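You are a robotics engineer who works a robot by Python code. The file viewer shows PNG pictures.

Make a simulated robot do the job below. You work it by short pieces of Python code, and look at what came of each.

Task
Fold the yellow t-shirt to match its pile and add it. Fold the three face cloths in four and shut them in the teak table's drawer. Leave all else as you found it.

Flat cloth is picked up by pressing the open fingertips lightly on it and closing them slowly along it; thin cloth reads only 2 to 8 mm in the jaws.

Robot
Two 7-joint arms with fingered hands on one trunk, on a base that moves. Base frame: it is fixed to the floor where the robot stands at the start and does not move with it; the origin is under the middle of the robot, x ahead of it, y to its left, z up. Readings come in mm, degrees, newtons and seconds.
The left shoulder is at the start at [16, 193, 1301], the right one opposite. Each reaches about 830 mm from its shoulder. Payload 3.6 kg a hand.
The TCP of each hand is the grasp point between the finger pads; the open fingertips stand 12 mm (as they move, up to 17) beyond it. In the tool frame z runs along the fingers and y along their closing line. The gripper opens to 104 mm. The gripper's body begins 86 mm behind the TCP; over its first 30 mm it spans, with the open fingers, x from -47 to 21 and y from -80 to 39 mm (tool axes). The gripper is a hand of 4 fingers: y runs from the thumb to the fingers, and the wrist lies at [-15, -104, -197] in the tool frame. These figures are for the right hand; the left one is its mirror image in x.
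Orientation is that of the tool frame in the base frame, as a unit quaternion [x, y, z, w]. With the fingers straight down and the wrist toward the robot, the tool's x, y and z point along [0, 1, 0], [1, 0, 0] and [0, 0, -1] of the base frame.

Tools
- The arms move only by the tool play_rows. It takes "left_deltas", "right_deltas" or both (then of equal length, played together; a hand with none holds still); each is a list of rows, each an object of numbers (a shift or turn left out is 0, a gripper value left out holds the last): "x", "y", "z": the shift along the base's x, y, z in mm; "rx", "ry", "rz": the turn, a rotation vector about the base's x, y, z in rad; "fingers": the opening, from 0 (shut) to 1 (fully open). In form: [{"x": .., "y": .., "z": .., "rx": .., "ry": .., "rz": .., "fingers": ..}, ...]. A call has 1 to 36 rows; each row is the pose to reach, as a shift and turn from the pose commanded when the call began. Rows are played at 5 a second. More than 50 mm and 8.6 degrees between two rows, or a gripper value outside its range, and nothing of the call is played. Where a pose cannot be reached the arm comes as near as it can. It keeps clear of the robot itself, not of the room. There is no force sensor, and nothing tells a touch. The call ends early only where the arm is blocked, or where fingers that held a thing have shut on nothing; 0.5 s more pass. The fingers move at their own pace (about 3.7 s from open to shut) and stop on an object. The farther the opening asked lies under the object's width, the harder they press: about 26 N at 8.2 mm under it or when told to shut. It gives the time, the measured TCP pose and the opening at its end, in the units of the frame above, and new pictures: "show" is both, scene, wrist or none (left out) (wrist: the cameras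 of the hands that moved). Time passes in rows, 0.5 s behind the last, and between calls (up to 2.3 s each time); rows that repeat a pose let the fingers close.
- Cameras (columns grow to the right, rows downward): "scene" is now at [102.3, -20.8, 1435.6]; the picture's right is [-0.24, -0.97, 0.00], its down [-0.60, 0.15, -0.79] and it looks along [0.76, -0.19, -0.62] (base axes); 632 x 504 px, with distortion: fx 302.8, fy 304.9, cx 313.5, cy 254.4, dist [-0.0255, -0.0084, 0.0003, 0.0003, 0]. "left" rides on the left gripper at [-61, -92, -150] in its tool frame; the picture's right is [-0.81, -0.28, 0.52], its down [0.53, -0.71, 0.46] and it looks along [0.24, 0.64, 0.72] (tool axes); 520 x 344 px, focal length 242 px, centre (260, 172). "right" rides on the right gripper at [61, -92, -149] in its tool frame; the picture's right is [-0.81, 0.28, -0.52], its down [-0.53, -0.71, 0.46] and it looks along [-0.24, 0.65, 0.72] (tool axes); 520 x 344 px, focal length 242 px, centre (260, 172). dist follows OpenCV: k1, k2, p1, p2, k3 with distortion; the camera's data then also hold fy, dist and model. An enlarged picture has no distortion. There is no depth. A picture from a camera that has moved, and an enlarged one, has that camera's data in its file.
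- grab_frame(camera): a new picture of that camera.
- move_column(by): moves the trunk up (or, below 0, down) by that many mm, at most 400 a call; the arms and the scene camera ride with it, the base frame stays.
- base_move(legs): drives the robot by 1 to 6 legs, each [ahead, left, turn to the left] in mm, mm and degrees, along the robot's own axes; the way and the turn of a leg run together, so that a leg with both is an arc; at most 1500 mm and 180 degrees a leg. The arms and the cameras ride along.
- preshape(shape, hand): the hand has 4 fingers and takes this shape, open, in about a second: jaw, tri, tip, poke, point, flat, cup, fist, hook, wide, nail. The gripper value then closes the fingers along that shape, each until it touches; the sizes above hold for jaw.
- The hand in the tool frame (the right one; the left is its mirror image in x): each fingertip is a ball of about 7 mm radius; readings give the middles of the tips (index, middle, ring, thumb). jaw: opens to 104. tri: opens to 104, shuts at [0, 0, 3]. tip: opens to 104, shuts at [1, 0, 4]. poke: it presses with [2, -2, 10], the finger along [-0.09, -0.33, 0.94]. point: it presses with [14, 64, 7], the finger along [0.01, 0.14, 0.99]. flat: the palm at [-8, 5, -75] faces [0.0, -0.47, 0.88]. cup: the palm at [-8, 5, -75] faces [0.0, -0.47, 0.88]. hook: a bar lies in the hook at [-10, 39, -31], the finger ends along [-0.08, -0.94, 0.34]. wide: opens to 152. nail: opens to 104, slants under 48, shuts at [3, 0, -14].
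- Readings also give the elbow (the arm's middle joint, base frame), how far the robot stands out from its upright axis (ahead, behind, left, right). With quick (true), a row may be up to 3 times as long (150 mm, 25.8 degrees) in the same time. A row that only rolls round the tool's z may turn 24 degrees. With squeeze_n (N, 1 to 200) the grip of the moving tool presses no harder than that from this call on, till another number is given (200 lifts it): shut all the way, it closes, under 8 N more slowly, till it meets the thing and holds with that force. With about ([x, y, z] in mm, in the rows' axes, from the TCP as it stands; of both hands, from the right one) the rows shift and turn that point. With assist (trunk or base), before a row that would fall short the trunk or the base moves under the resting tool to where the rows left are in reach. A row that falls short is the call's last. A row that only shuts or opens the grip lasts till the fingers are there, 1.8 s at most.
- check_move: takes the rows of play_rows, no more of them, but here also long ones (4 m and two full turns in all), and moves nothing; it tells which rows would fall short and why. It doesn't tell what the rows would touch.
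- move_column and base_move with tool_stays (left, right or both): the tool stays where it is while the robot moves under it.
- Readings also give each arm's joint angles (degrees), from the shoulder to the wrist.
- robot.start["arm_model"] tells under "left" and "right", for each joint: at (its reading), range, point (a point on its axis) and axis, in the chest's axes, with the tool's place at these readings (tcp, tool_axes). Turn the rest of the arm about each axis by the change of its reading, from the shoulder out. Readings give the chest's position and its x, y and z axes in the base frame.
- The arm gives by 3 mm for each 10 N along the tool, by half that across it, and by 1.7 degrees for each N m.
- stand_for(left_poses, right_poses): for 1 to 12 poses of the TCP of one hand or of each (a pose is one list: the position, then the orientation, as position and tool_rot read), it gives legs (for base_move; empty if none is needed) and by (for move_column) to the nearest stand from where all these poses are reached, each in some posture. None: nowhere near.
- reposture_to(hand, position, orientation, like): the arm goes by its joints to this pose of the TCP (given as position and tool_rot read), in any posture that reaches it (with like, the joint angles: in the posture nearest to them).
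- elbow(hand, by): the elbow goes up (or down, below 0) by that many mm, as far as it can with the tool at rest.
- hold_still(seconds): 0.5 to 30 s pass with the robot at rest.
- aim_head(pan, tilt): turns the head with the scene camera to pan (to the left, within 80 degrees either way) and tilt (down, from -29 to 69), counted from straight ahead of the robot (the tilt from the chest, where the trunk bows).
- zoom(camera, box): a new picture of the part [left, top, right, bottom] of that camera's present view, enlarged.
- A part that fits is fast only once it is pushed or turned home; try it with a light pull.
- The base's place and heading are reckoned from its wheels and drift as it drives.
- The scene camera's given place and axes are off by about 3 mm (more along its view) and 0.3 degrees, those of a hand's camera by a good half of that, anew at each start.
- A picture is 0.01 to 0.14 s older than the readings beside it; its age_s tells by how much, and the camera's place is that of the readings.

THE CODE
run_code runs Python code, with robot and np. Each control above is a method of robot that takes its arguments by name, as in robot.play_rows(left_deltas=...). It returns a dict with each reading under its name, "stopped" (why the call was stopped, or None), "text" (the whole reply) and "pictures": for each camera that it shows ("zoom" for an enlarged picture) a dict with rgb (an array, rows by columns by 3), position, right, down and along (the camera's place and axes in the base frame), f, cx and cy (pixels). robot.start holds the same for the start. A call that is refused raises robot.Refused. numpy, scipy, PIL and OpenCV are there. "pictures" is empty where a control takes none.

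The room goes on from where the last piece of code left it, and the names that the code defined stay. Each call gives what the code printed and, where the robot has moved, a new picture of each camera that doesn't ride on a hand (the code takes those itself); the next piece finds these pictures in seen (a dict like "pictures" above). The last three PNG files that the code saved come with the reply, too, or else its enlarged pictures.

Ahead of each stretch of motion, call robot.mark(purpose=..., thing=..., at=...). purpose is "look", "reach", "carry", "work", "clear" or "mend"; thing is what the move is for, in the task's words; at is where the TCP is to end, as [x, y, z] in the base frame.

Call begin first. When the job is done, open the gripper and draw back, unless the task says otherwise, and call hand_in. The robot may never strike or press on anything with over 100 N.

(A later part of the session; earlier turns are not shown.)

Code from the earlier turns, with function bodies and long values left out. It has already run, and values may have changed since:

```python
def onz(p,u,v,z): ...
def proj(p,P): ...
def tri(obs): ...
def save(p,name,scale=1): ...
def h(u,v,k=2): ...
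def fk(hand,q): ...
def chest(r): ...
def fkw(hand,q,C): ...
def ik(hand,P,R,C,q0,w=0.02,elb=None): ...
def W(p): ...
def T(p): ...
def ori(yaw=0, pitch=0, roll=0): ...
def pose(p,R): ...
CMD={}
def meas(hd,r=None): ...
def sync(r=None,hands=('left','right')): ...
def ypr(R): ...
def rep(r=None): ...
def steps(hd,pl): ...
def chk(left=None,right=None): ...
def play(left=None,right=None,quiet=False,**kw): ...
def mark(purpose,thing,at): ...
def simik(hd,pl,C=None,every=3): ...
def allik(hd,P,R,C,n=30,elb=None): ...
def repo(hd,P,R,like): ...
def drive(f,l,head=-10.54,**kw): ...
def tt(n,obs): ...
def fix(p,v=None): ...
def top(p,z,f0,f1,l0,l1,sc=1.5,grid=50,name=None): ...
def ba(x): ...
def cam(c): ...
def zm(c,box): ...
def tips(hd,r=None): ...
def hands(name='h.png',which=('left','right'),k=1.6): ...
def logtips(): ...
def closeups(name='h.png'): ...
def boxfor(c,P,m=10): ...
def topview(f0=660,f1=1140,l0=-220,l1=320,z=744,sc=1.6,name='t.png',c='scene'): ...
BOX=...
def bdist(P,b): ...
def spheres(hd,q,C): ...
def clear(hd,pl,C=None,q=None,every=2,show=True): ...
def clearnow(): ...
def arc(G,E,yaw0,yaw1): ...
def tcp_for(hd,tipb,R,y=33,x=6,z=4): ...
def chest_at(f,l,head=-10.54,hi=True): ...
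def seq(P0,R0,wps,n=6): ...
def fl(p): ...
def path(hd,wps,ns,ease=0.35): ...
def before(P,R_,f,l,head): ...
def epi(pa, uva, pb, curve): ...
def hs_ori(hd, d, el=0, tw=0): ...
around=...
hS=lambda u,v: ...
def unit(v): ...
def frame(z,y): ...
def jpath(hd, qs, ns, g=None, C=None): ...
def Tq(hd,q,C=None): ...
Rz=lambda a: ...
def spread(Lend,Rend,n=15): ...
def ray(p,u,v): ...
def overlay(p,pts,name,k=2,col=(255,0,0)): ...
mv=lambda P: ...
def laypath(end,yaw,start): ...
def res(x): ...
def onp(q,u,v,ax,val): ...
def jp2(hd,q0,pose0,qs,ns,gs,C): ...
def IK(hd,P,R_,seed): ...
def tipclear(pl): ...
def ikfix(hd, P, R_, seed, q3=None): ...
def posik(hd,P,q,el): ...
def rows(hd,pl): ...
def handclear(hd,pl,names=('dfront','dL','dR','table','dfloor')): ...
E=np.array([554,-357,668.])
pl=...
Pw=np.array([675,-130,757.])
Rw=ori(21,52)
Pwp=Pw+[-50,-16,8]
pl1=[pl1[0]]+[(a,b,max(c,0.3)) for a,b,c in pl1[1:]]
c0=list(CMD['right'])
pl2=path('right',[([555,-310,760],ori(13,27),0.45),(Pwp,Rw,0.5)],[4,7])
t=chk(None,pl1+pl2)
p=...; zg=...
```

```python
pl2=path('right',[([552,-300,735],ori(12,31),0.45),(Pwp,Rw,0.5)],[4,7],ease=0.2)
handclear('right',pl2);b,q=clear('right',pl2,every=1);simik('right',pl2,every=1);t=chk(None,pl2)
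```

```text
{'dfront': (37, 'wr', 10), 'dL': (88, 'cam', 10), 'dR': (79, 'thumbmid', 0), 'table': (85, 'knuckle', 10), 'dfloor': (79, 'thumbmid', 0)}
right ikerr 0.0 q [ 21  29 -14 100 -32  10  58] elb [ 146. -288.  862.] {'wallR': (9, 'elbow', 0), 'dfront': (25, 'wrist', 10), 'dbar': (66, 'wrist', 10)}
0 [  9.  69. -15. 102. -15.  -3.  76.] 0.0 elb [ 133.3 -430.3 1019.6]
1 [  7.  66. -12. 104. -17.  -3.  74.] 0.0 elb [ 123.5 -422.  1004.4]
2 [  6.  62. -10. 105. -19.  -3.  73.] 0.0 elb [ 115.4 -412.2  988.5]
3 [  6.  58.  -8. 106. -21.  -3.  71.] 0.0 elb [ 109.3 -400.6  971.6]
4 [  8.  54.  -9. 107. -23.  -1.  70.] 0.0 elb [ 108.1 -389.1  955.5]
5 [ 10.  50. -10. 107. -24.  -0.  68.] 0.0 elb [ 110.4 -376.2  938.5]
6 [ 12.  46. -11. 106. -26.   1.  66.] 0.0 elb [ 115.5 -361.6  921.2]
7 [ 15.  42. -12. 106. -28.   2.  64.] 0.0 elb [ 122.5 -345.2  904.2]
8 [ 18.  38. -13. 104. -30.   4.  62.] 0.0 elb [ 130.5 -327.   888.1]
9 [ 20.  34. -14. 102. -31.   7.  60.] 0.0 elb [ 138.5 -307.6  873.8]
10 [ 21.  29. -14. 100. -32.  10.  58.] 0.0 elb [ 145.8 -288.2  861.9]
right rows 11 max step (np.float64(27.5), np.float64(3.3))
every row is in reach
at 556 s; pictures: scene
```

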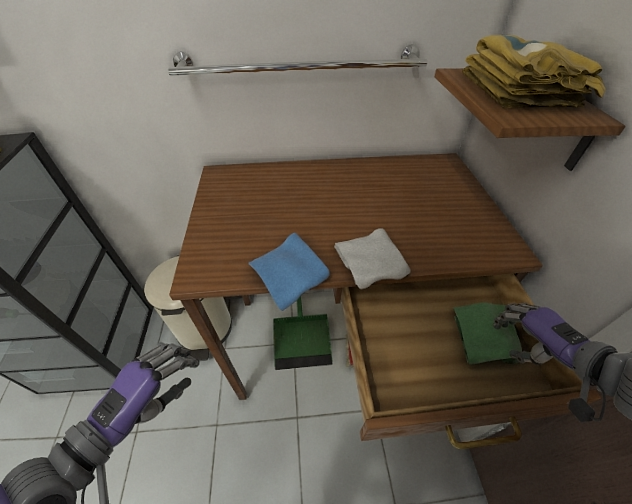

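```python
mark('reach','white face cloth',Pw)
r=play(None,pl2)
pr_=around('right',[670,-125,752],75);overlay(pr_,{'Pw':Pw},'r.png',2)
zg=around('scene',[690,-130,750],100);overlay(zg,{'Pw':Pw},'g.png',1.5)
zgl=around('left',[660,-130,755],60);overlay(zgl,{'Pw':Pw},'gl.png',2)
print(tips('right'))
```

```text
t 559.0 stopped None base [111.3  53.3] -15.2 chest [ 171.2   50.3 1148.1] out [570.0, 270.0, 550.0, 400.0]
  left [507.1 237.5 750.3] err [-0.2  0.1 -0.7] ypr [-30.5  45.9  -5. ] w 22.4 elb [ 181.6  522.  1002. ] q [  2  66 -29 114  61  32 -17]
  right [ 625.9 -145.1  764.7] err [ 0.9  0.9 -0.3] ypr [20.8 52.3  0. ] w 50.9 elb [ 144.9 -281.2  858. ] q [ 21  28 -13 100 -39  11  63]
[[ 645.3 -130.8  787.8]
 [ 651.7 -146.6  788.2]
 [ 654.6 -164.2  790.7]
 [ 609.5 -151.   737.1]]
at 559 s; pictures: scene, r.png, g.png, gl.png
```

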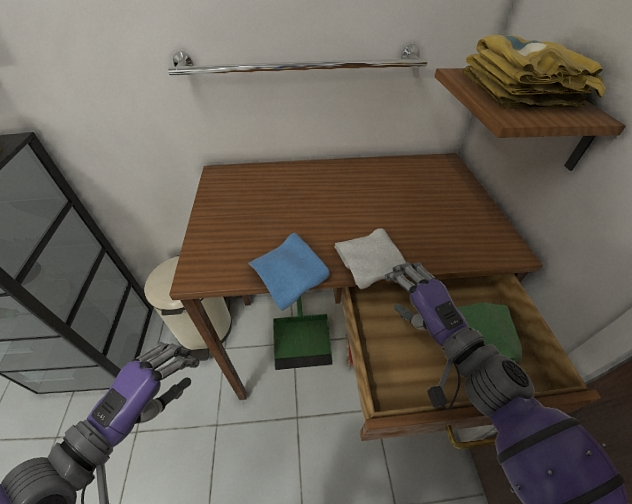

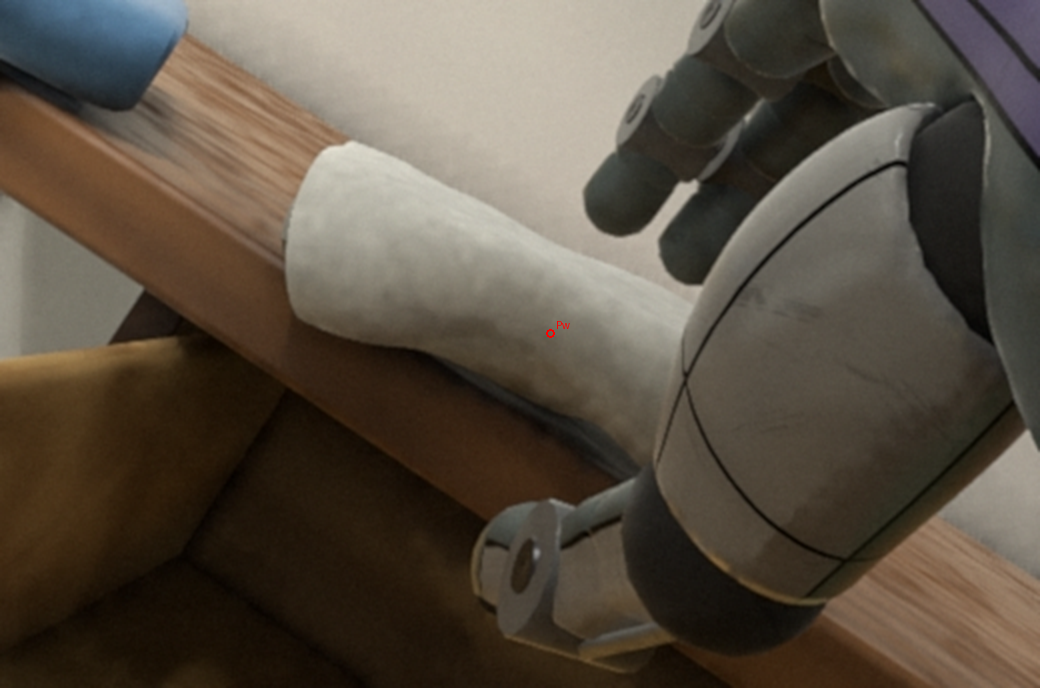

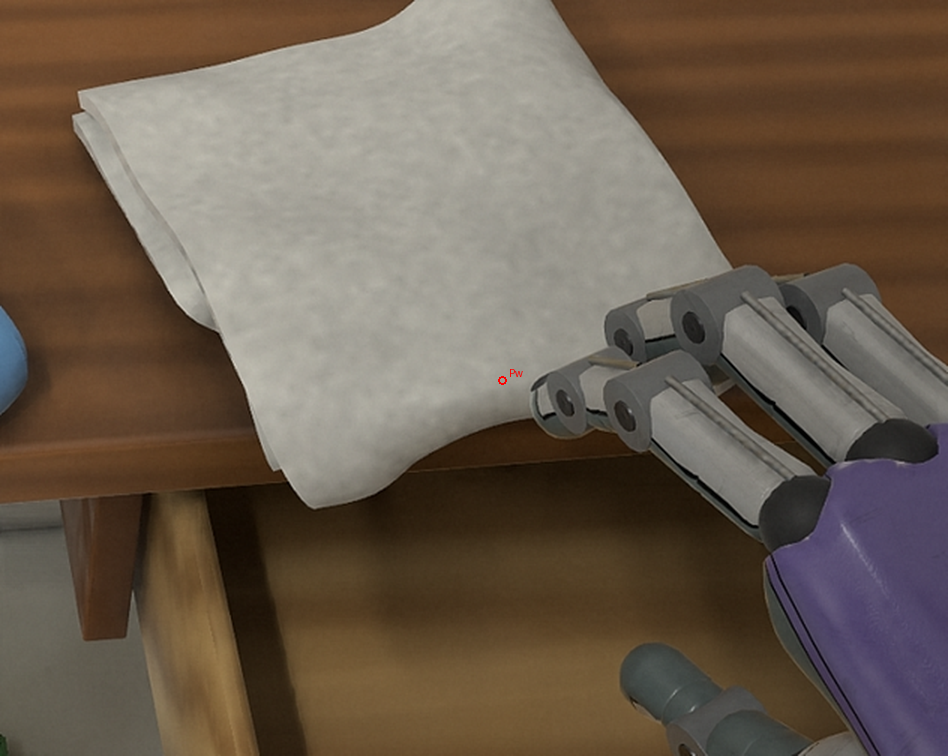

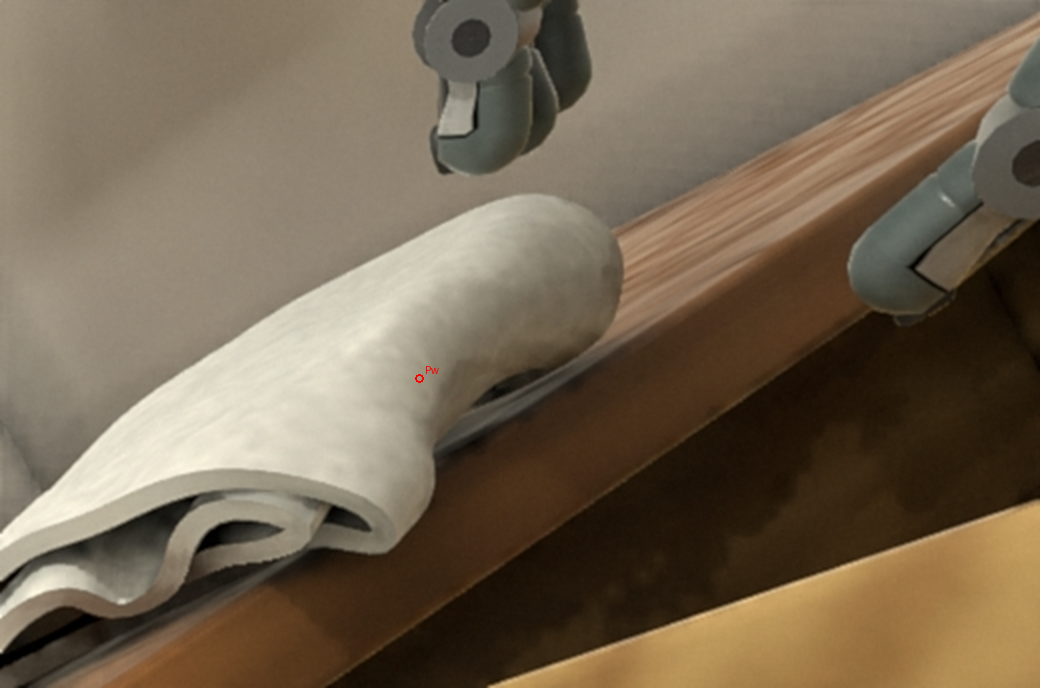

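```python
Pw=np.array([678,-128,758.])
mark('reach','white face cloth',Pw)
pl=path('right',[([655,-136,761],Rw,0.48),(Pw,Rw,0.42)],[2,3])+[(Pw,Rw,0.0)]
r=play(None,pl)
pr_=around('right',[670,-125,752],75);save(pr_,'r.png',2)
zg=around('scene',[700,-130,750],100);save(zg,'g.png',1.5)
zgl=around('left',[690,-110,755],75);save(zgl,'gl.png',2)
print(tips('right'))
```

```text
t 563.3 stopped None base [111.3  53.3] -15.2 chest [ 170.9   50.4 1148.1] out [600.0, 270.0, 550.0, 380.0]
  left [506.8 237.5 750.3] err [-0.5  0.1 -0.7] ypr [-30.5  45.9  -5. ] w 22.4 elb [ 181.6  522.  1002. ] q [  2  66 -29 114  61  32 -17]
  right [ 678.9 -127.3  759.9] err [0.9 0.7 1.9] ypr [21.1 52.4 -0.1] w 0.0 elb [ 198.  -266.3  851. ] q [ 32  24 -18  90 -39  10  62]
[[ 684.2 -117.4  761.6]
 [ 690.2 -133.5  761.3]
 [ 690.6 -152.6  760.3]
 [ 672.8 -128.5  745.3]]
at 563 s; pictures: scene, r.png, g.png, gl.png
```

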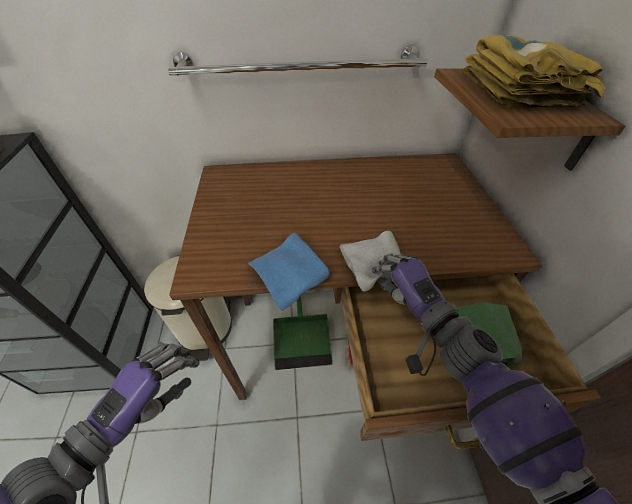

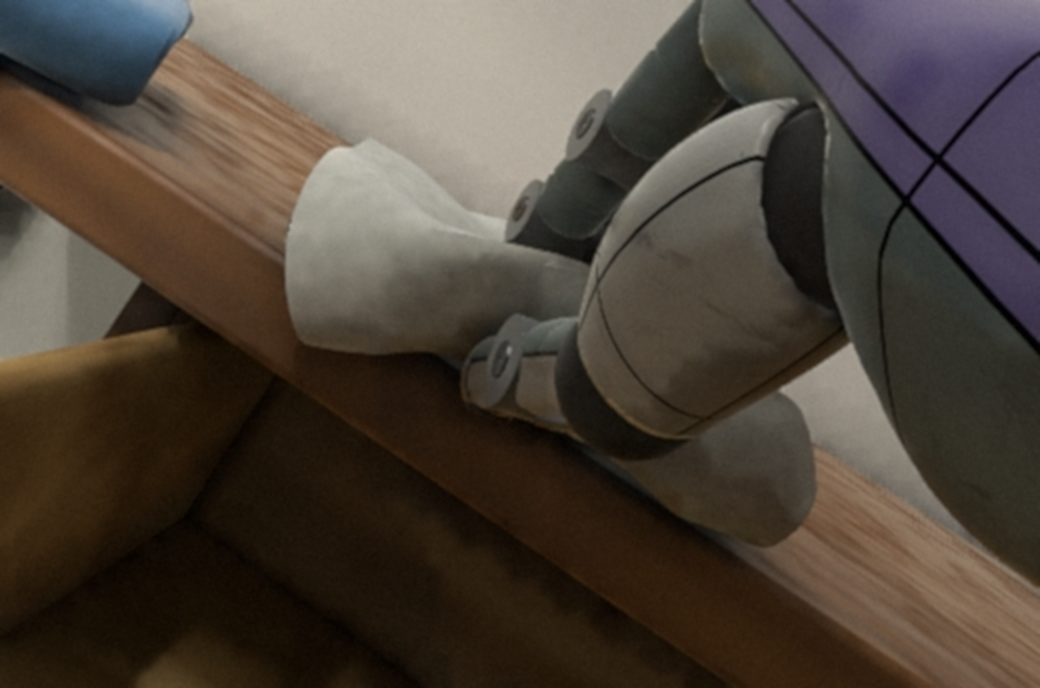

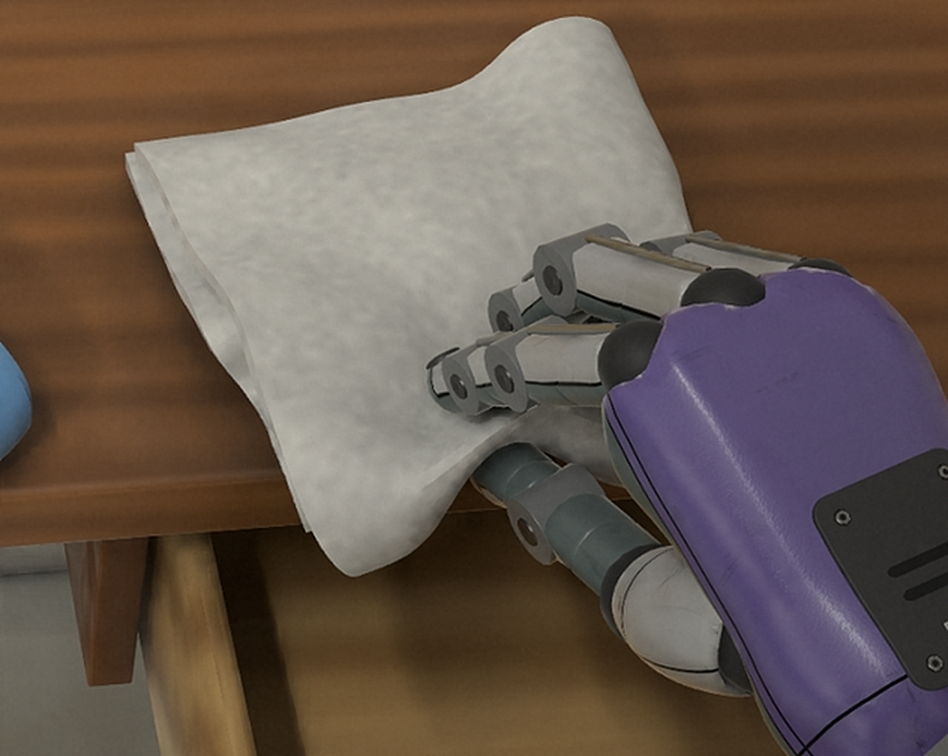

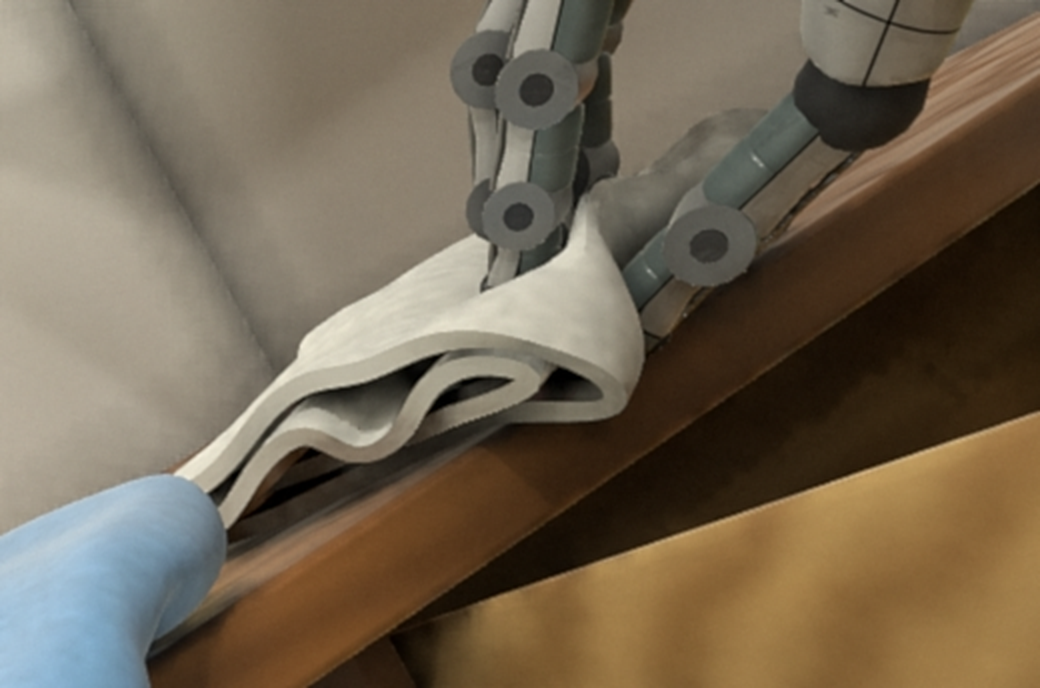

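```python
E=np.array([552,-135,668.])
mark('carry','white face cloth',E)
pl=path('right',[([672,-131,765],ori(16,50),0),([652,-135,765],ori(9,44),0)],[2,3])
r=play(None,pl)
zg=around('scene',[690,-135,740],115);save(zg,'g.png',1.5)
zgl=around('left',[680,-120,750],80);save(zgl,'gl.png',2)
q=topview(560,860,-300,50,755,2.2,'t.png')
```

```text
t 564.8 stopped None base [111.3  53.3] -15.2 chest [ 171.2   50.2 1148. ] out [580.0, 270.0, 550.0, 410.0]
  left [507.  237.5 750.3] err [-0.3  0.  -0.7] ypr [-30.3  45.9  -5.1] w 22.4 elb [ 181.6  522.  1002. ] q [  2  66 -29 114  61  32 -17]
  right [ 652.8 -134.   764.1] err [ 0.8  1.  -0.9] ypr [ 9.1 44.2 -0.3] w 0.0 elb [ 178.1 -290.3  861. ] q [ 28  30 -25 105 -35 -18  62]
at 565 s; pictures: scene, g.png, gl.png, t.png
```

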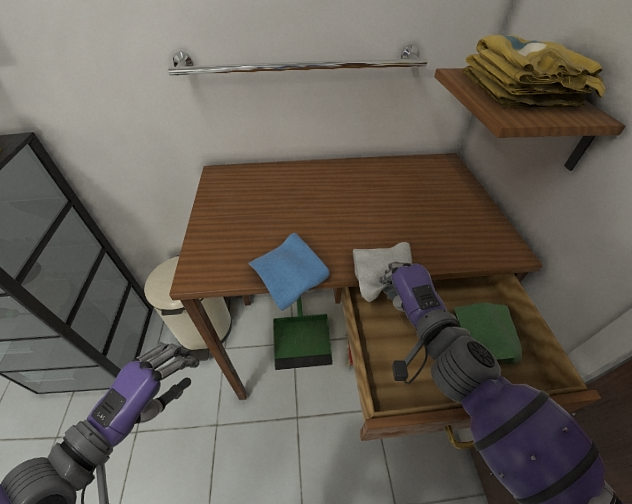

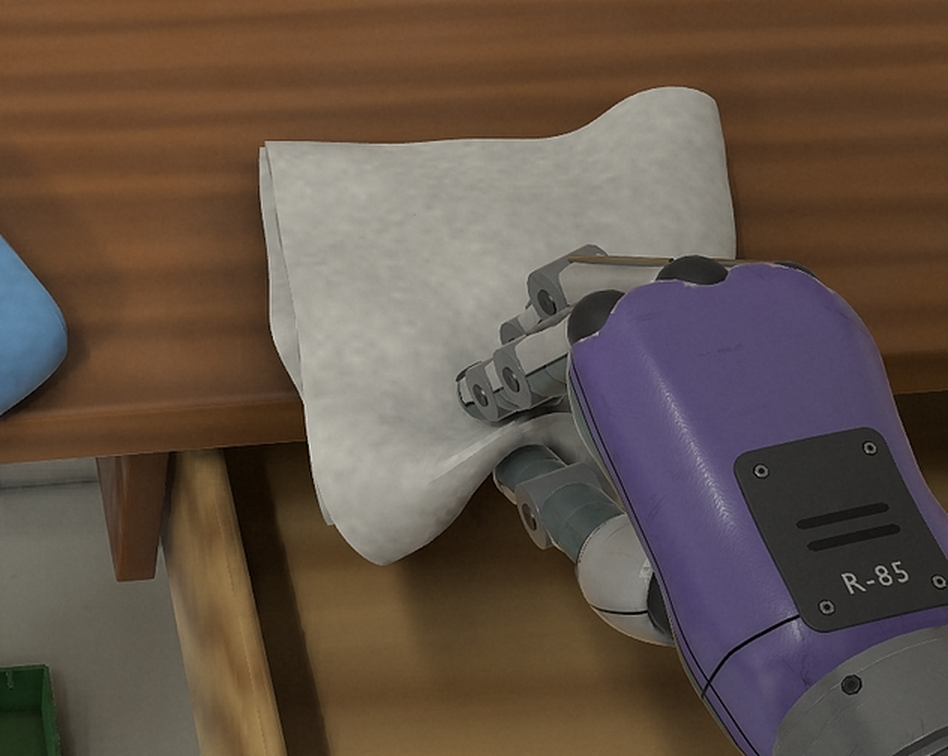

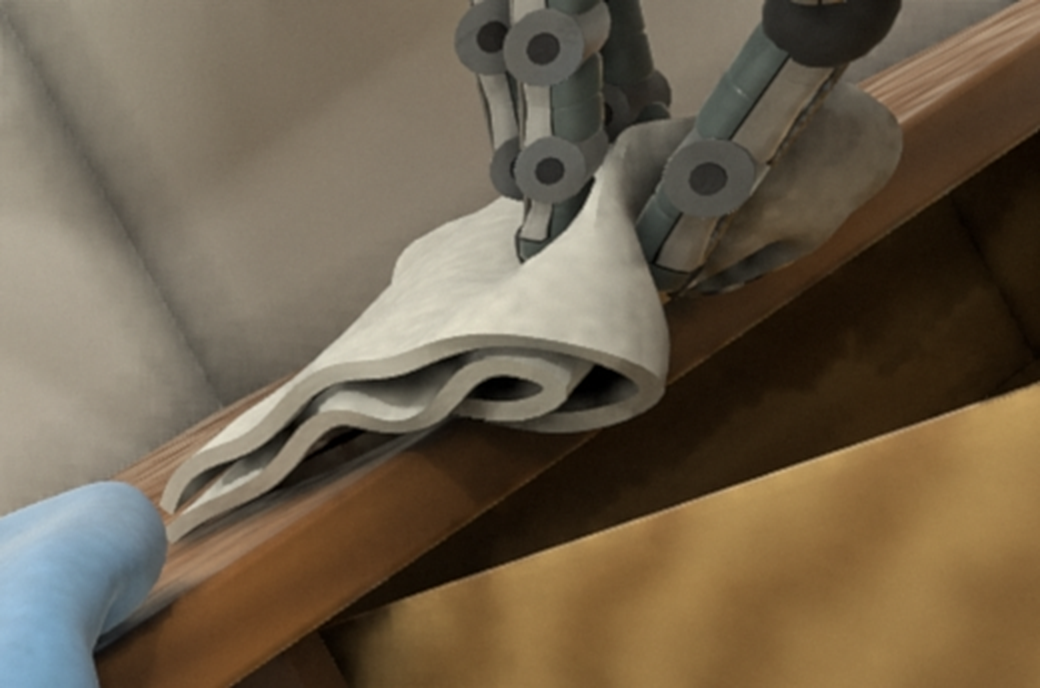

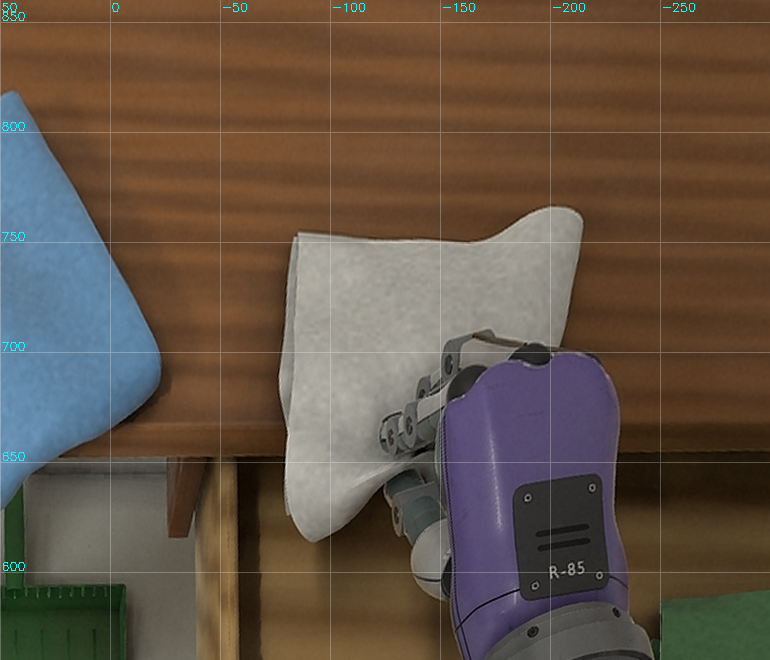

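```python
E=np.array([554,-130,668.])
pl=path('right',[([632,-132,744],ori(11,37),0),([609,-131,709],ori(12,30),0),([584,-130,680],ori(12,27),0),(E,ori(12,26),0)],[3,3,3,4])
b,q=clear('right',pl,every=1);handclear('right',pl);t=chk(None,pl)
if 'every row' in t and min(v[0] for v in b.values())>=12:
    mark('carry','white face cloth',E)
    r=play(None,pl)
    zg=around('scene',[600,-140,670],120);save(zg,'g.png',1.5)
    p=cam('right');save(p,'r.png',2)
    q=topview(420,720,-480,-40,655,2.2,'t.png')
```

```text
right ikerr 0.0 q [ 23  40 -35 108 -26 -26  61] elb [ 148. -330.  887.] {'table': (42, 'knuckle', 5), 'dfront': (16, 'flange', 12), 'dbar': (60, 'flange', 12), 'dL': (39, 'cam', 10), 'dfloor': (61, 'knuckle', 12)}
{'dfront': (19, 'fl', 12), 'dL': (43, 'cam', 10), 'dR': (225, 'wr', 9), 'table': (47, 'knuckle', 4), 'dfloor': (33, 'thumbmid', 12)}
right rows 13 max step (np.float64(14.7), np.float64(2.4))
every row is in reach
t 568.4 stopped None base [111.3  53.3] -15.2 chest [ 171.1   50.3 1148.4] out [490.0, 270.0, 550.0, 460.0]
  left [507.  237.5 750.3] err [-0.3  0.1 -0.7] ypr [-30.3  45.9  -5.1] w 22.4 elb [ 181.6  522.  1002. ] q [  2  66 -29 114  61  32 -17]
  right [ 554.5 -129.2  667.9] err [ 0.5  0.8 -0.1] ypr [12.2 26.2 -0.3] w 0.0 elb [ 147.6 -328.5  887. ] q [ 23  40 -36 108 -27 -26  61]
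at 569 s; pictures: scene, g.png, r.png, t.png
```

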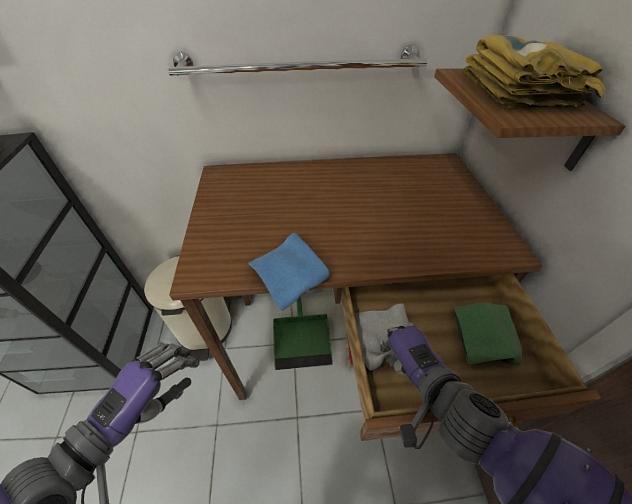

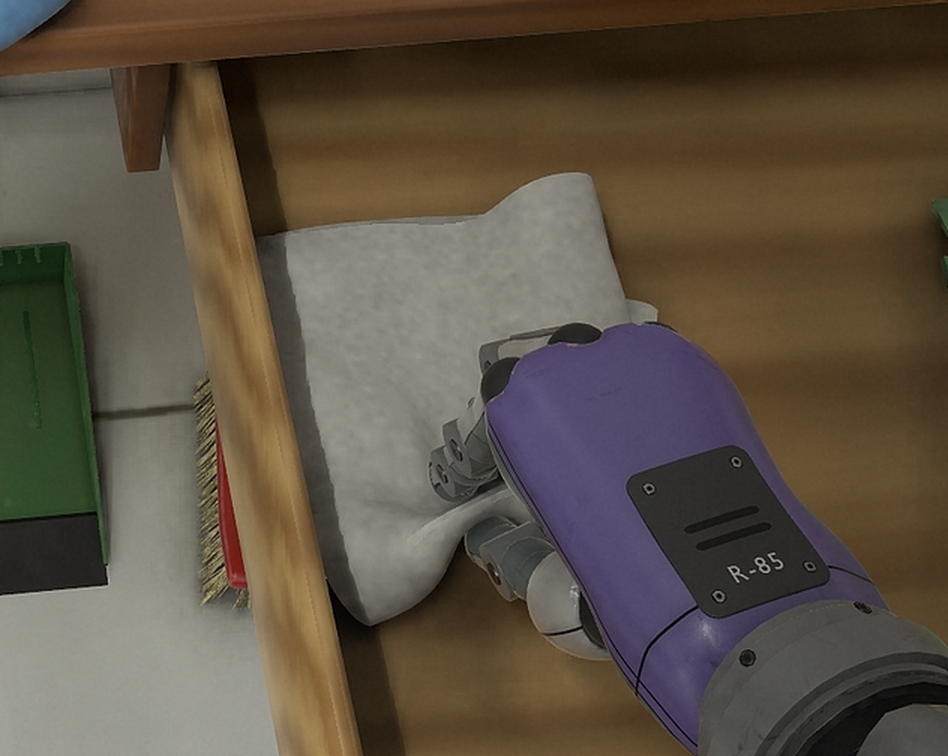

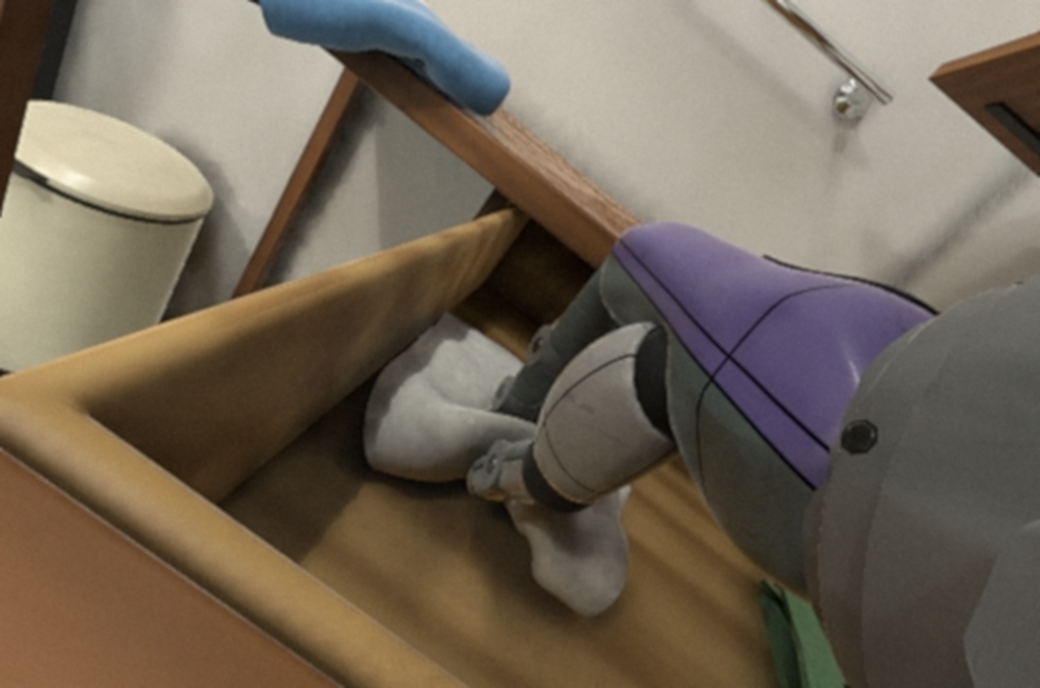

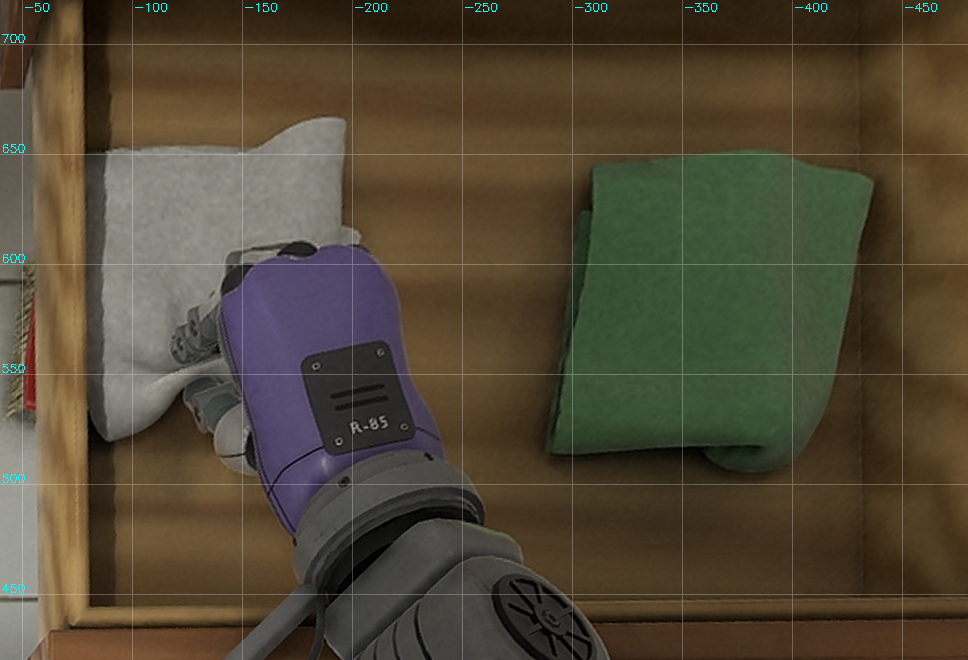

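```python
zg=around('scene',[630,-185,655],45);save(zg,'g.png',1.6)
zg2=around('scene',[620,-110,655],60);save(zg2,'g2.png',1.6)
zr=around('right',[570,-150,655],70);save(zr,'r.png',2)
```

```text
at 569 s; pictures: g.png, g2.png, r.png
```

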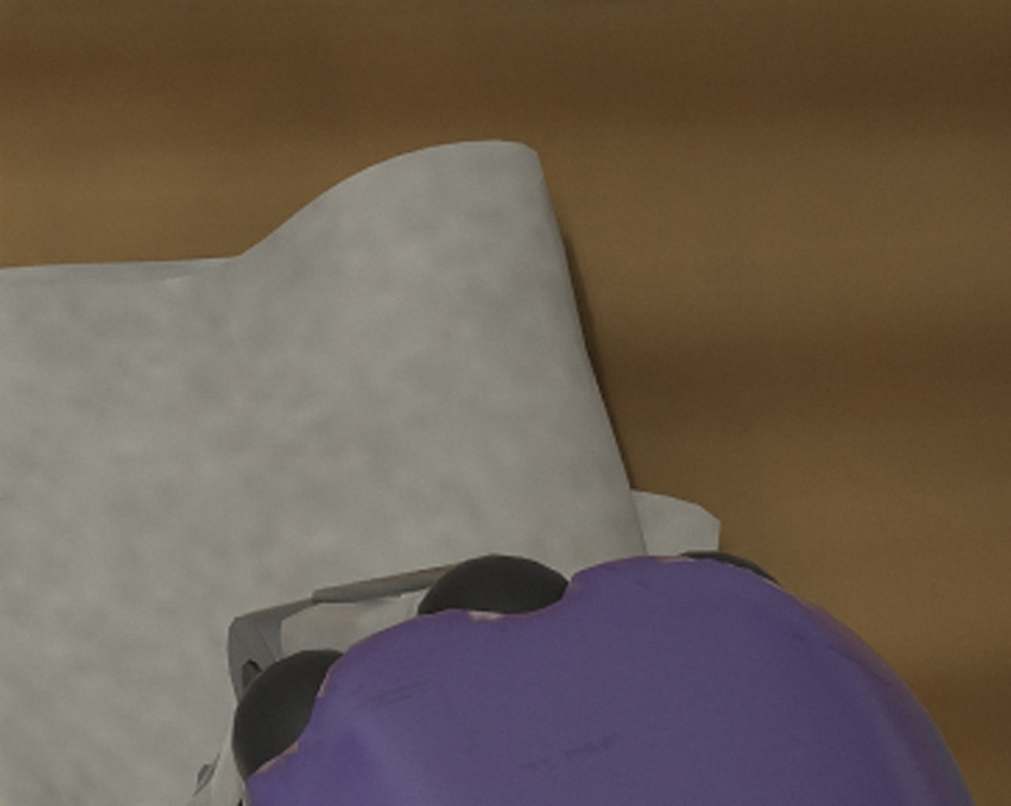

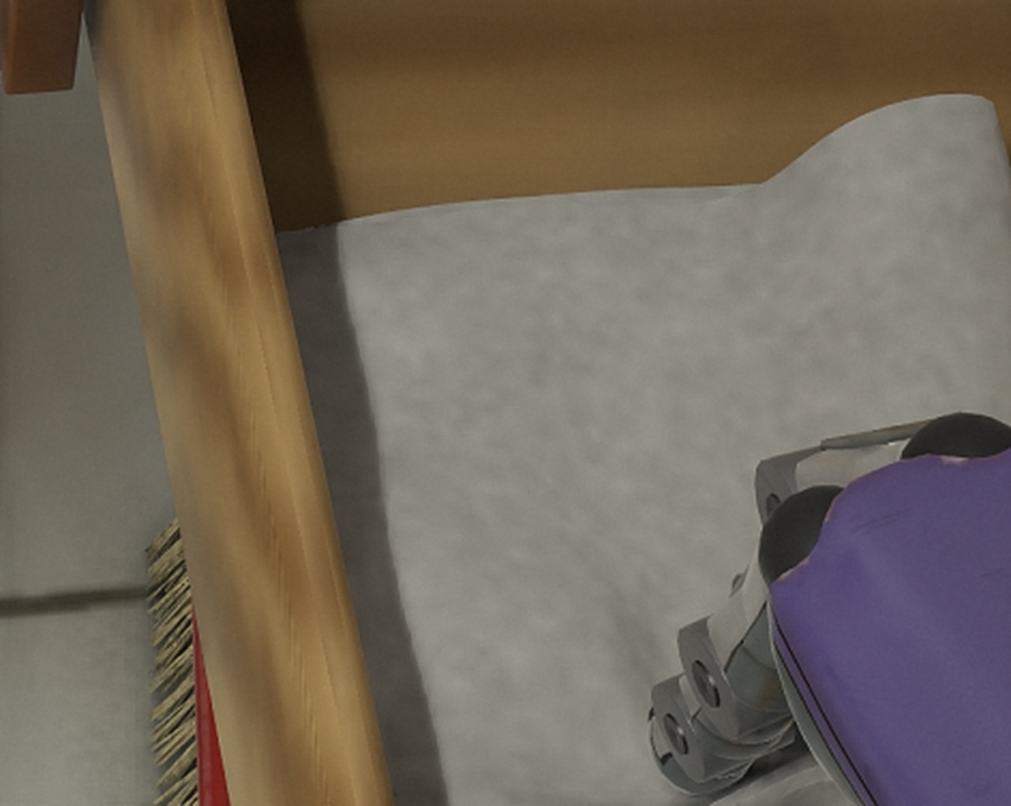

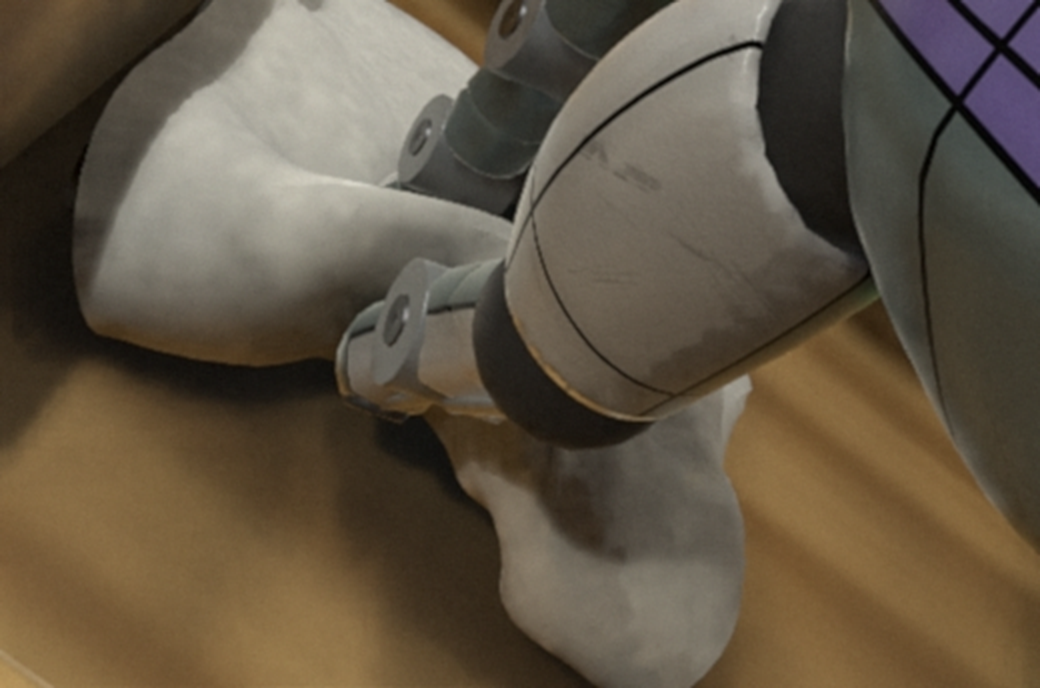

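```python
print(tt('lower corner',[(zg,718/1.6,522/1.6),(zr,749/2,378/2)]))
for z in (646,655,665,672): print(z,'upper',onp(zg,535/1.6,150/1.6,2,z),'lower',onp(zg,718/1.6,522/1.6,2,z),onp(zg,635/1.6,490/1.6,2,z))
for z in (645,655,665): print(z,'near right',onp(zr,620/2,680/2,2,z),onp(zr,742/2,560/2,2,z),'near left',onp(zr,95/2,330/2,2,z))
import os,glob
print(sorted(glob.glob('*.png')))
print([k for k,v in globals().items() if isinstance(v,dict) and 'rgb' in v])
```

```text
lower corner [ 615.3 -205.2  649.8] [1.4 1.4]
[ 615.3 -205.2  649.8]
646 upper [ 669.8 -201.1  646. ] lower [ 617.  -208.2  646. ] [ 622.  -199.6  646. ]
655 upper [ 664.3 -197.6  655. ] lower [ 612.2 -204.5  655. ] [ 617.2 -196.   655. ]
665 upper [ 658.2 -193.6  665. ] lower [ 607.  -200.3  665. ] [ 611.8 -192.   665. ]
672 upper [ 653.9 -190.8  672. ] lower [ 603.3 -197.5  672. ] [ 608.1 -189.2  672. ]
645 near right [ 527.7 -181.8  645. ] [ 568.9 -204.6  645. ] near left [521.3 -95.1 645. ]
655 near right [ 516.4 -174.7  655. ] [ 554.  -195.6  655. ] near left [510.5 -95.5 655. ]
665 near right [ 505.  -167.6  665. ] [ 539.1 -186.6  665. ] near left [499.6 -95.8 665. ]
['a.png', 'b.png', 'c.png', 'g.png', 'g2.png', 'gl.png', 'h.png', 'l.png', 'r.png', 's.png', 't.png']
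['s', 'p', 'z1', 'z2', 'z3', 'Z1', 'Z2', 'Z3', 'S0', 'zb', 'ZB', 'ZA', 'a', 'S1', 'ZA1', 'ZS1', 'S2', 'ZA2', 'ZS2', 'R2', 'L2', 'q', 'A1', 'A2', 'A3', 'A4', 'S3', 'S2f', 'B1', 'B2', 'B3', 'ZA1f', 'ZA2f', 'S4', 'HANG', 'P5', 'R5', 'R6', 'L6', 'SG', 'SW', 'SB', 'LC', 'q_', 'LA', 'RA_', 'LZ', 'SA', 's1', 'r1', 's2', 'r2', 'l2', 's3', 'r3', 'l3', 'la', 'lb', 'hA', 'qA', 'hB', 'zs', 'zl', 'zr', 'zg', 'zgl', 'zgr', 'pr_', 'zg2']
at 569 s; pictures: none, as the robot has not moved
```

```python
Pb=np.array([672,36,757.]);Rb=ori(34,52);Pbp=Pb+[-50,-30,8]
pl1=[(E,ori(12,26),0.3)]+path('right',[(E+[-18,-3,7],ori(12,21),0.34),(E+[-22,0,48],ori(13,21),0.4)],[3,3])
pl1=[pl1[0]]+[(a,b,max(c,0.3)) for a,b,c in pl1[1:]]
handclear('right',pl1);b1,_=clear('right',pl1,every=1)
c0=list(CMD['right']);CMD['right']=list(pl1[-1])
pl2=path('right',[([552,-105,772],ori(20,31),0.45),([590,-35,782],ori(29,45),0.5),(Pbp,Rb,0.5)],[3,4,4]);CMD['right']=c0
handclear('right',pl2);b2,_=clear('right',pl1+pl2,every=1);t=chk(None,pl1+pl2)
if 'every row' in t and min(v[0] for v in b2.values())>=12:
    mark('clear','white face cloth',pl1[-1][0]);r=play(None,pl1)
    zg=around('scene',[600,-140,670],120);save(zg,'g.png',1.5)
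    p=cam('right');save(p,'r.png',2)
```

```text
{'dfront': (18, 'body2', 2), 'dL': (46, 'cam', 0), 'dR': (226, 'wr', 0), 'table': (91, 'knuckle', 0), 'dfloor': (28, 'thumbmid', 0)}
right ikerr 0.0 q [ 26  50 -40 122 -13 -39  57] elb [ 160. -371.  924.] {'wallR': (68, 'elbow', 6), 'dfront': (16, 'flange', 0), 'dbar': (60, 'flange', 0), 'dL': (42, 'cam', 0), 'dfloor': (61, 'knuckle', 0)}
{'dfront': (39, 'wr', 10), 'dL': (39, 'thumbmid', 10), 'dR': (255, 'wr', 0), 'table': (85, 'thumbmid', 10), 'dfloor': (94, 'thumbmid', 0)}
right ikerr 0.0 q [ 32  25 -34  99 -30   5  52] elb [ 196. -265.  850.] {'wallR': (61, 'elbow', 8), 'dfront': (16, 'flange', 0), 'dbar': (60, 'flange', 0), 'dL': (42, 'cam', 0), 'dfloor': (61, 'knuckle', 0)}
right rows 18 max step (np.float64(25.7), np.float64(4.2))
every row is in reach
t 571.0 stopped None base [111.3  53.3] -15.2 chest [ 171.4   50.2 1147.2] out [480.0, 270.0, 550.0, 500.0]
  left [507.  237.5 750.2] err [-0.3  0.  -0.8] ypr [-30.3  45.9  -5.1] w 22.4 elb [ 181.4  523.  1002. ] q [  2  66 -29 114  61  32 -17]
  right [ 532.6 -129.6  715.7] err [ 0.6  0.4 -0.3] ypr [13.1 21.3 -0.2] w 40.7 elb [ 161.7 -371.7  923. ] q [ 26  50 -40 122 -14 -39  58]
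at 571 s; pictures: scene, g.png, r.png
```

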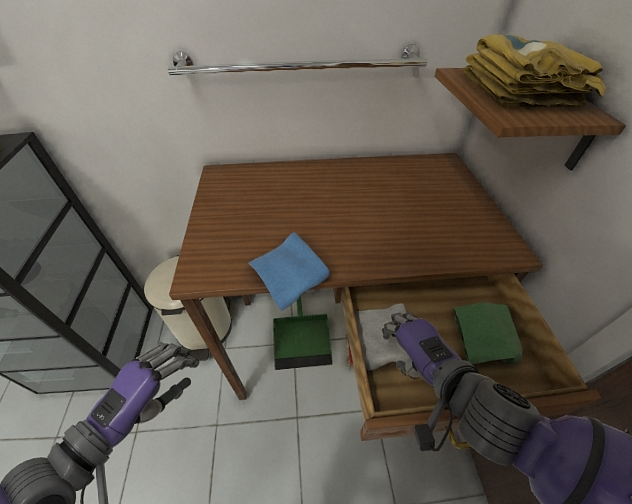

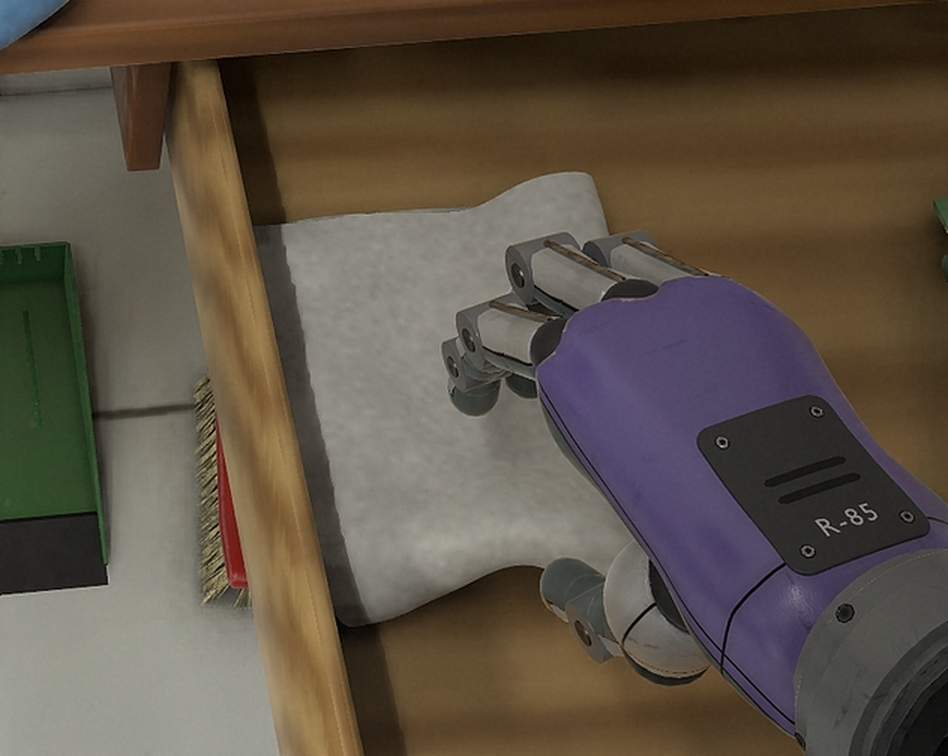

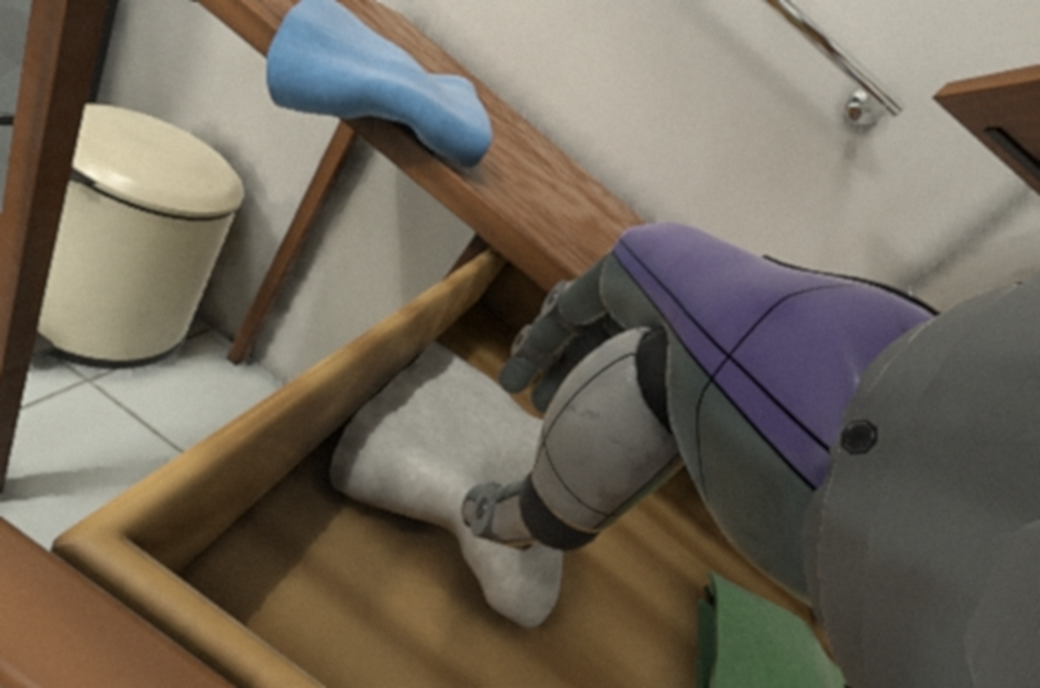

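```python
mark('reach','blue face cloth',Pb)
r=play(None,pl2)
pr_=around('right',[665,35,752],75);overlay(pr_,{'Pb':Pb},'r.png',2)
zg=around('scene',[690,40,750],110);overlay(zg,{'Pb':Pb},'g.png',1.5)
zgl=around('left',[680,60,755],75);overlay(zgl,{'Pb':Pb},'gl.png',2)
print(tips('right'))
```

```text
t 573.6 stopped None base [111.3  53.3] -15.2 chest [ 171.5   50.4 1147.2] out [560.0, 270.0, 550.0, 390.0]
  left [507.1 237.6 750.2] err [-0.2  0.2 -0.8] ypr [-30.5  45.9  -5. ] w 22.4 elb [ 181.4  523.  1002. ] q [  2  66 -29 114  61  32 -17]
  right [623.5   6.6 764.3] err [ 1.5  0.6 -0.7] ypr [34.3 52.  -0.4] w 51.7 elb [ 197.7 -264.3  849. ] q [ 32  25 -34  99 -30   4  52]
[[640.   25.  788.2]
 [650.    9.3 788.1]
 [656.1  -5.2 790.1]
 [608.6  -3.9 735.8]]
at 574 s; pictures: scene, r.png, g.png, gl.png
```

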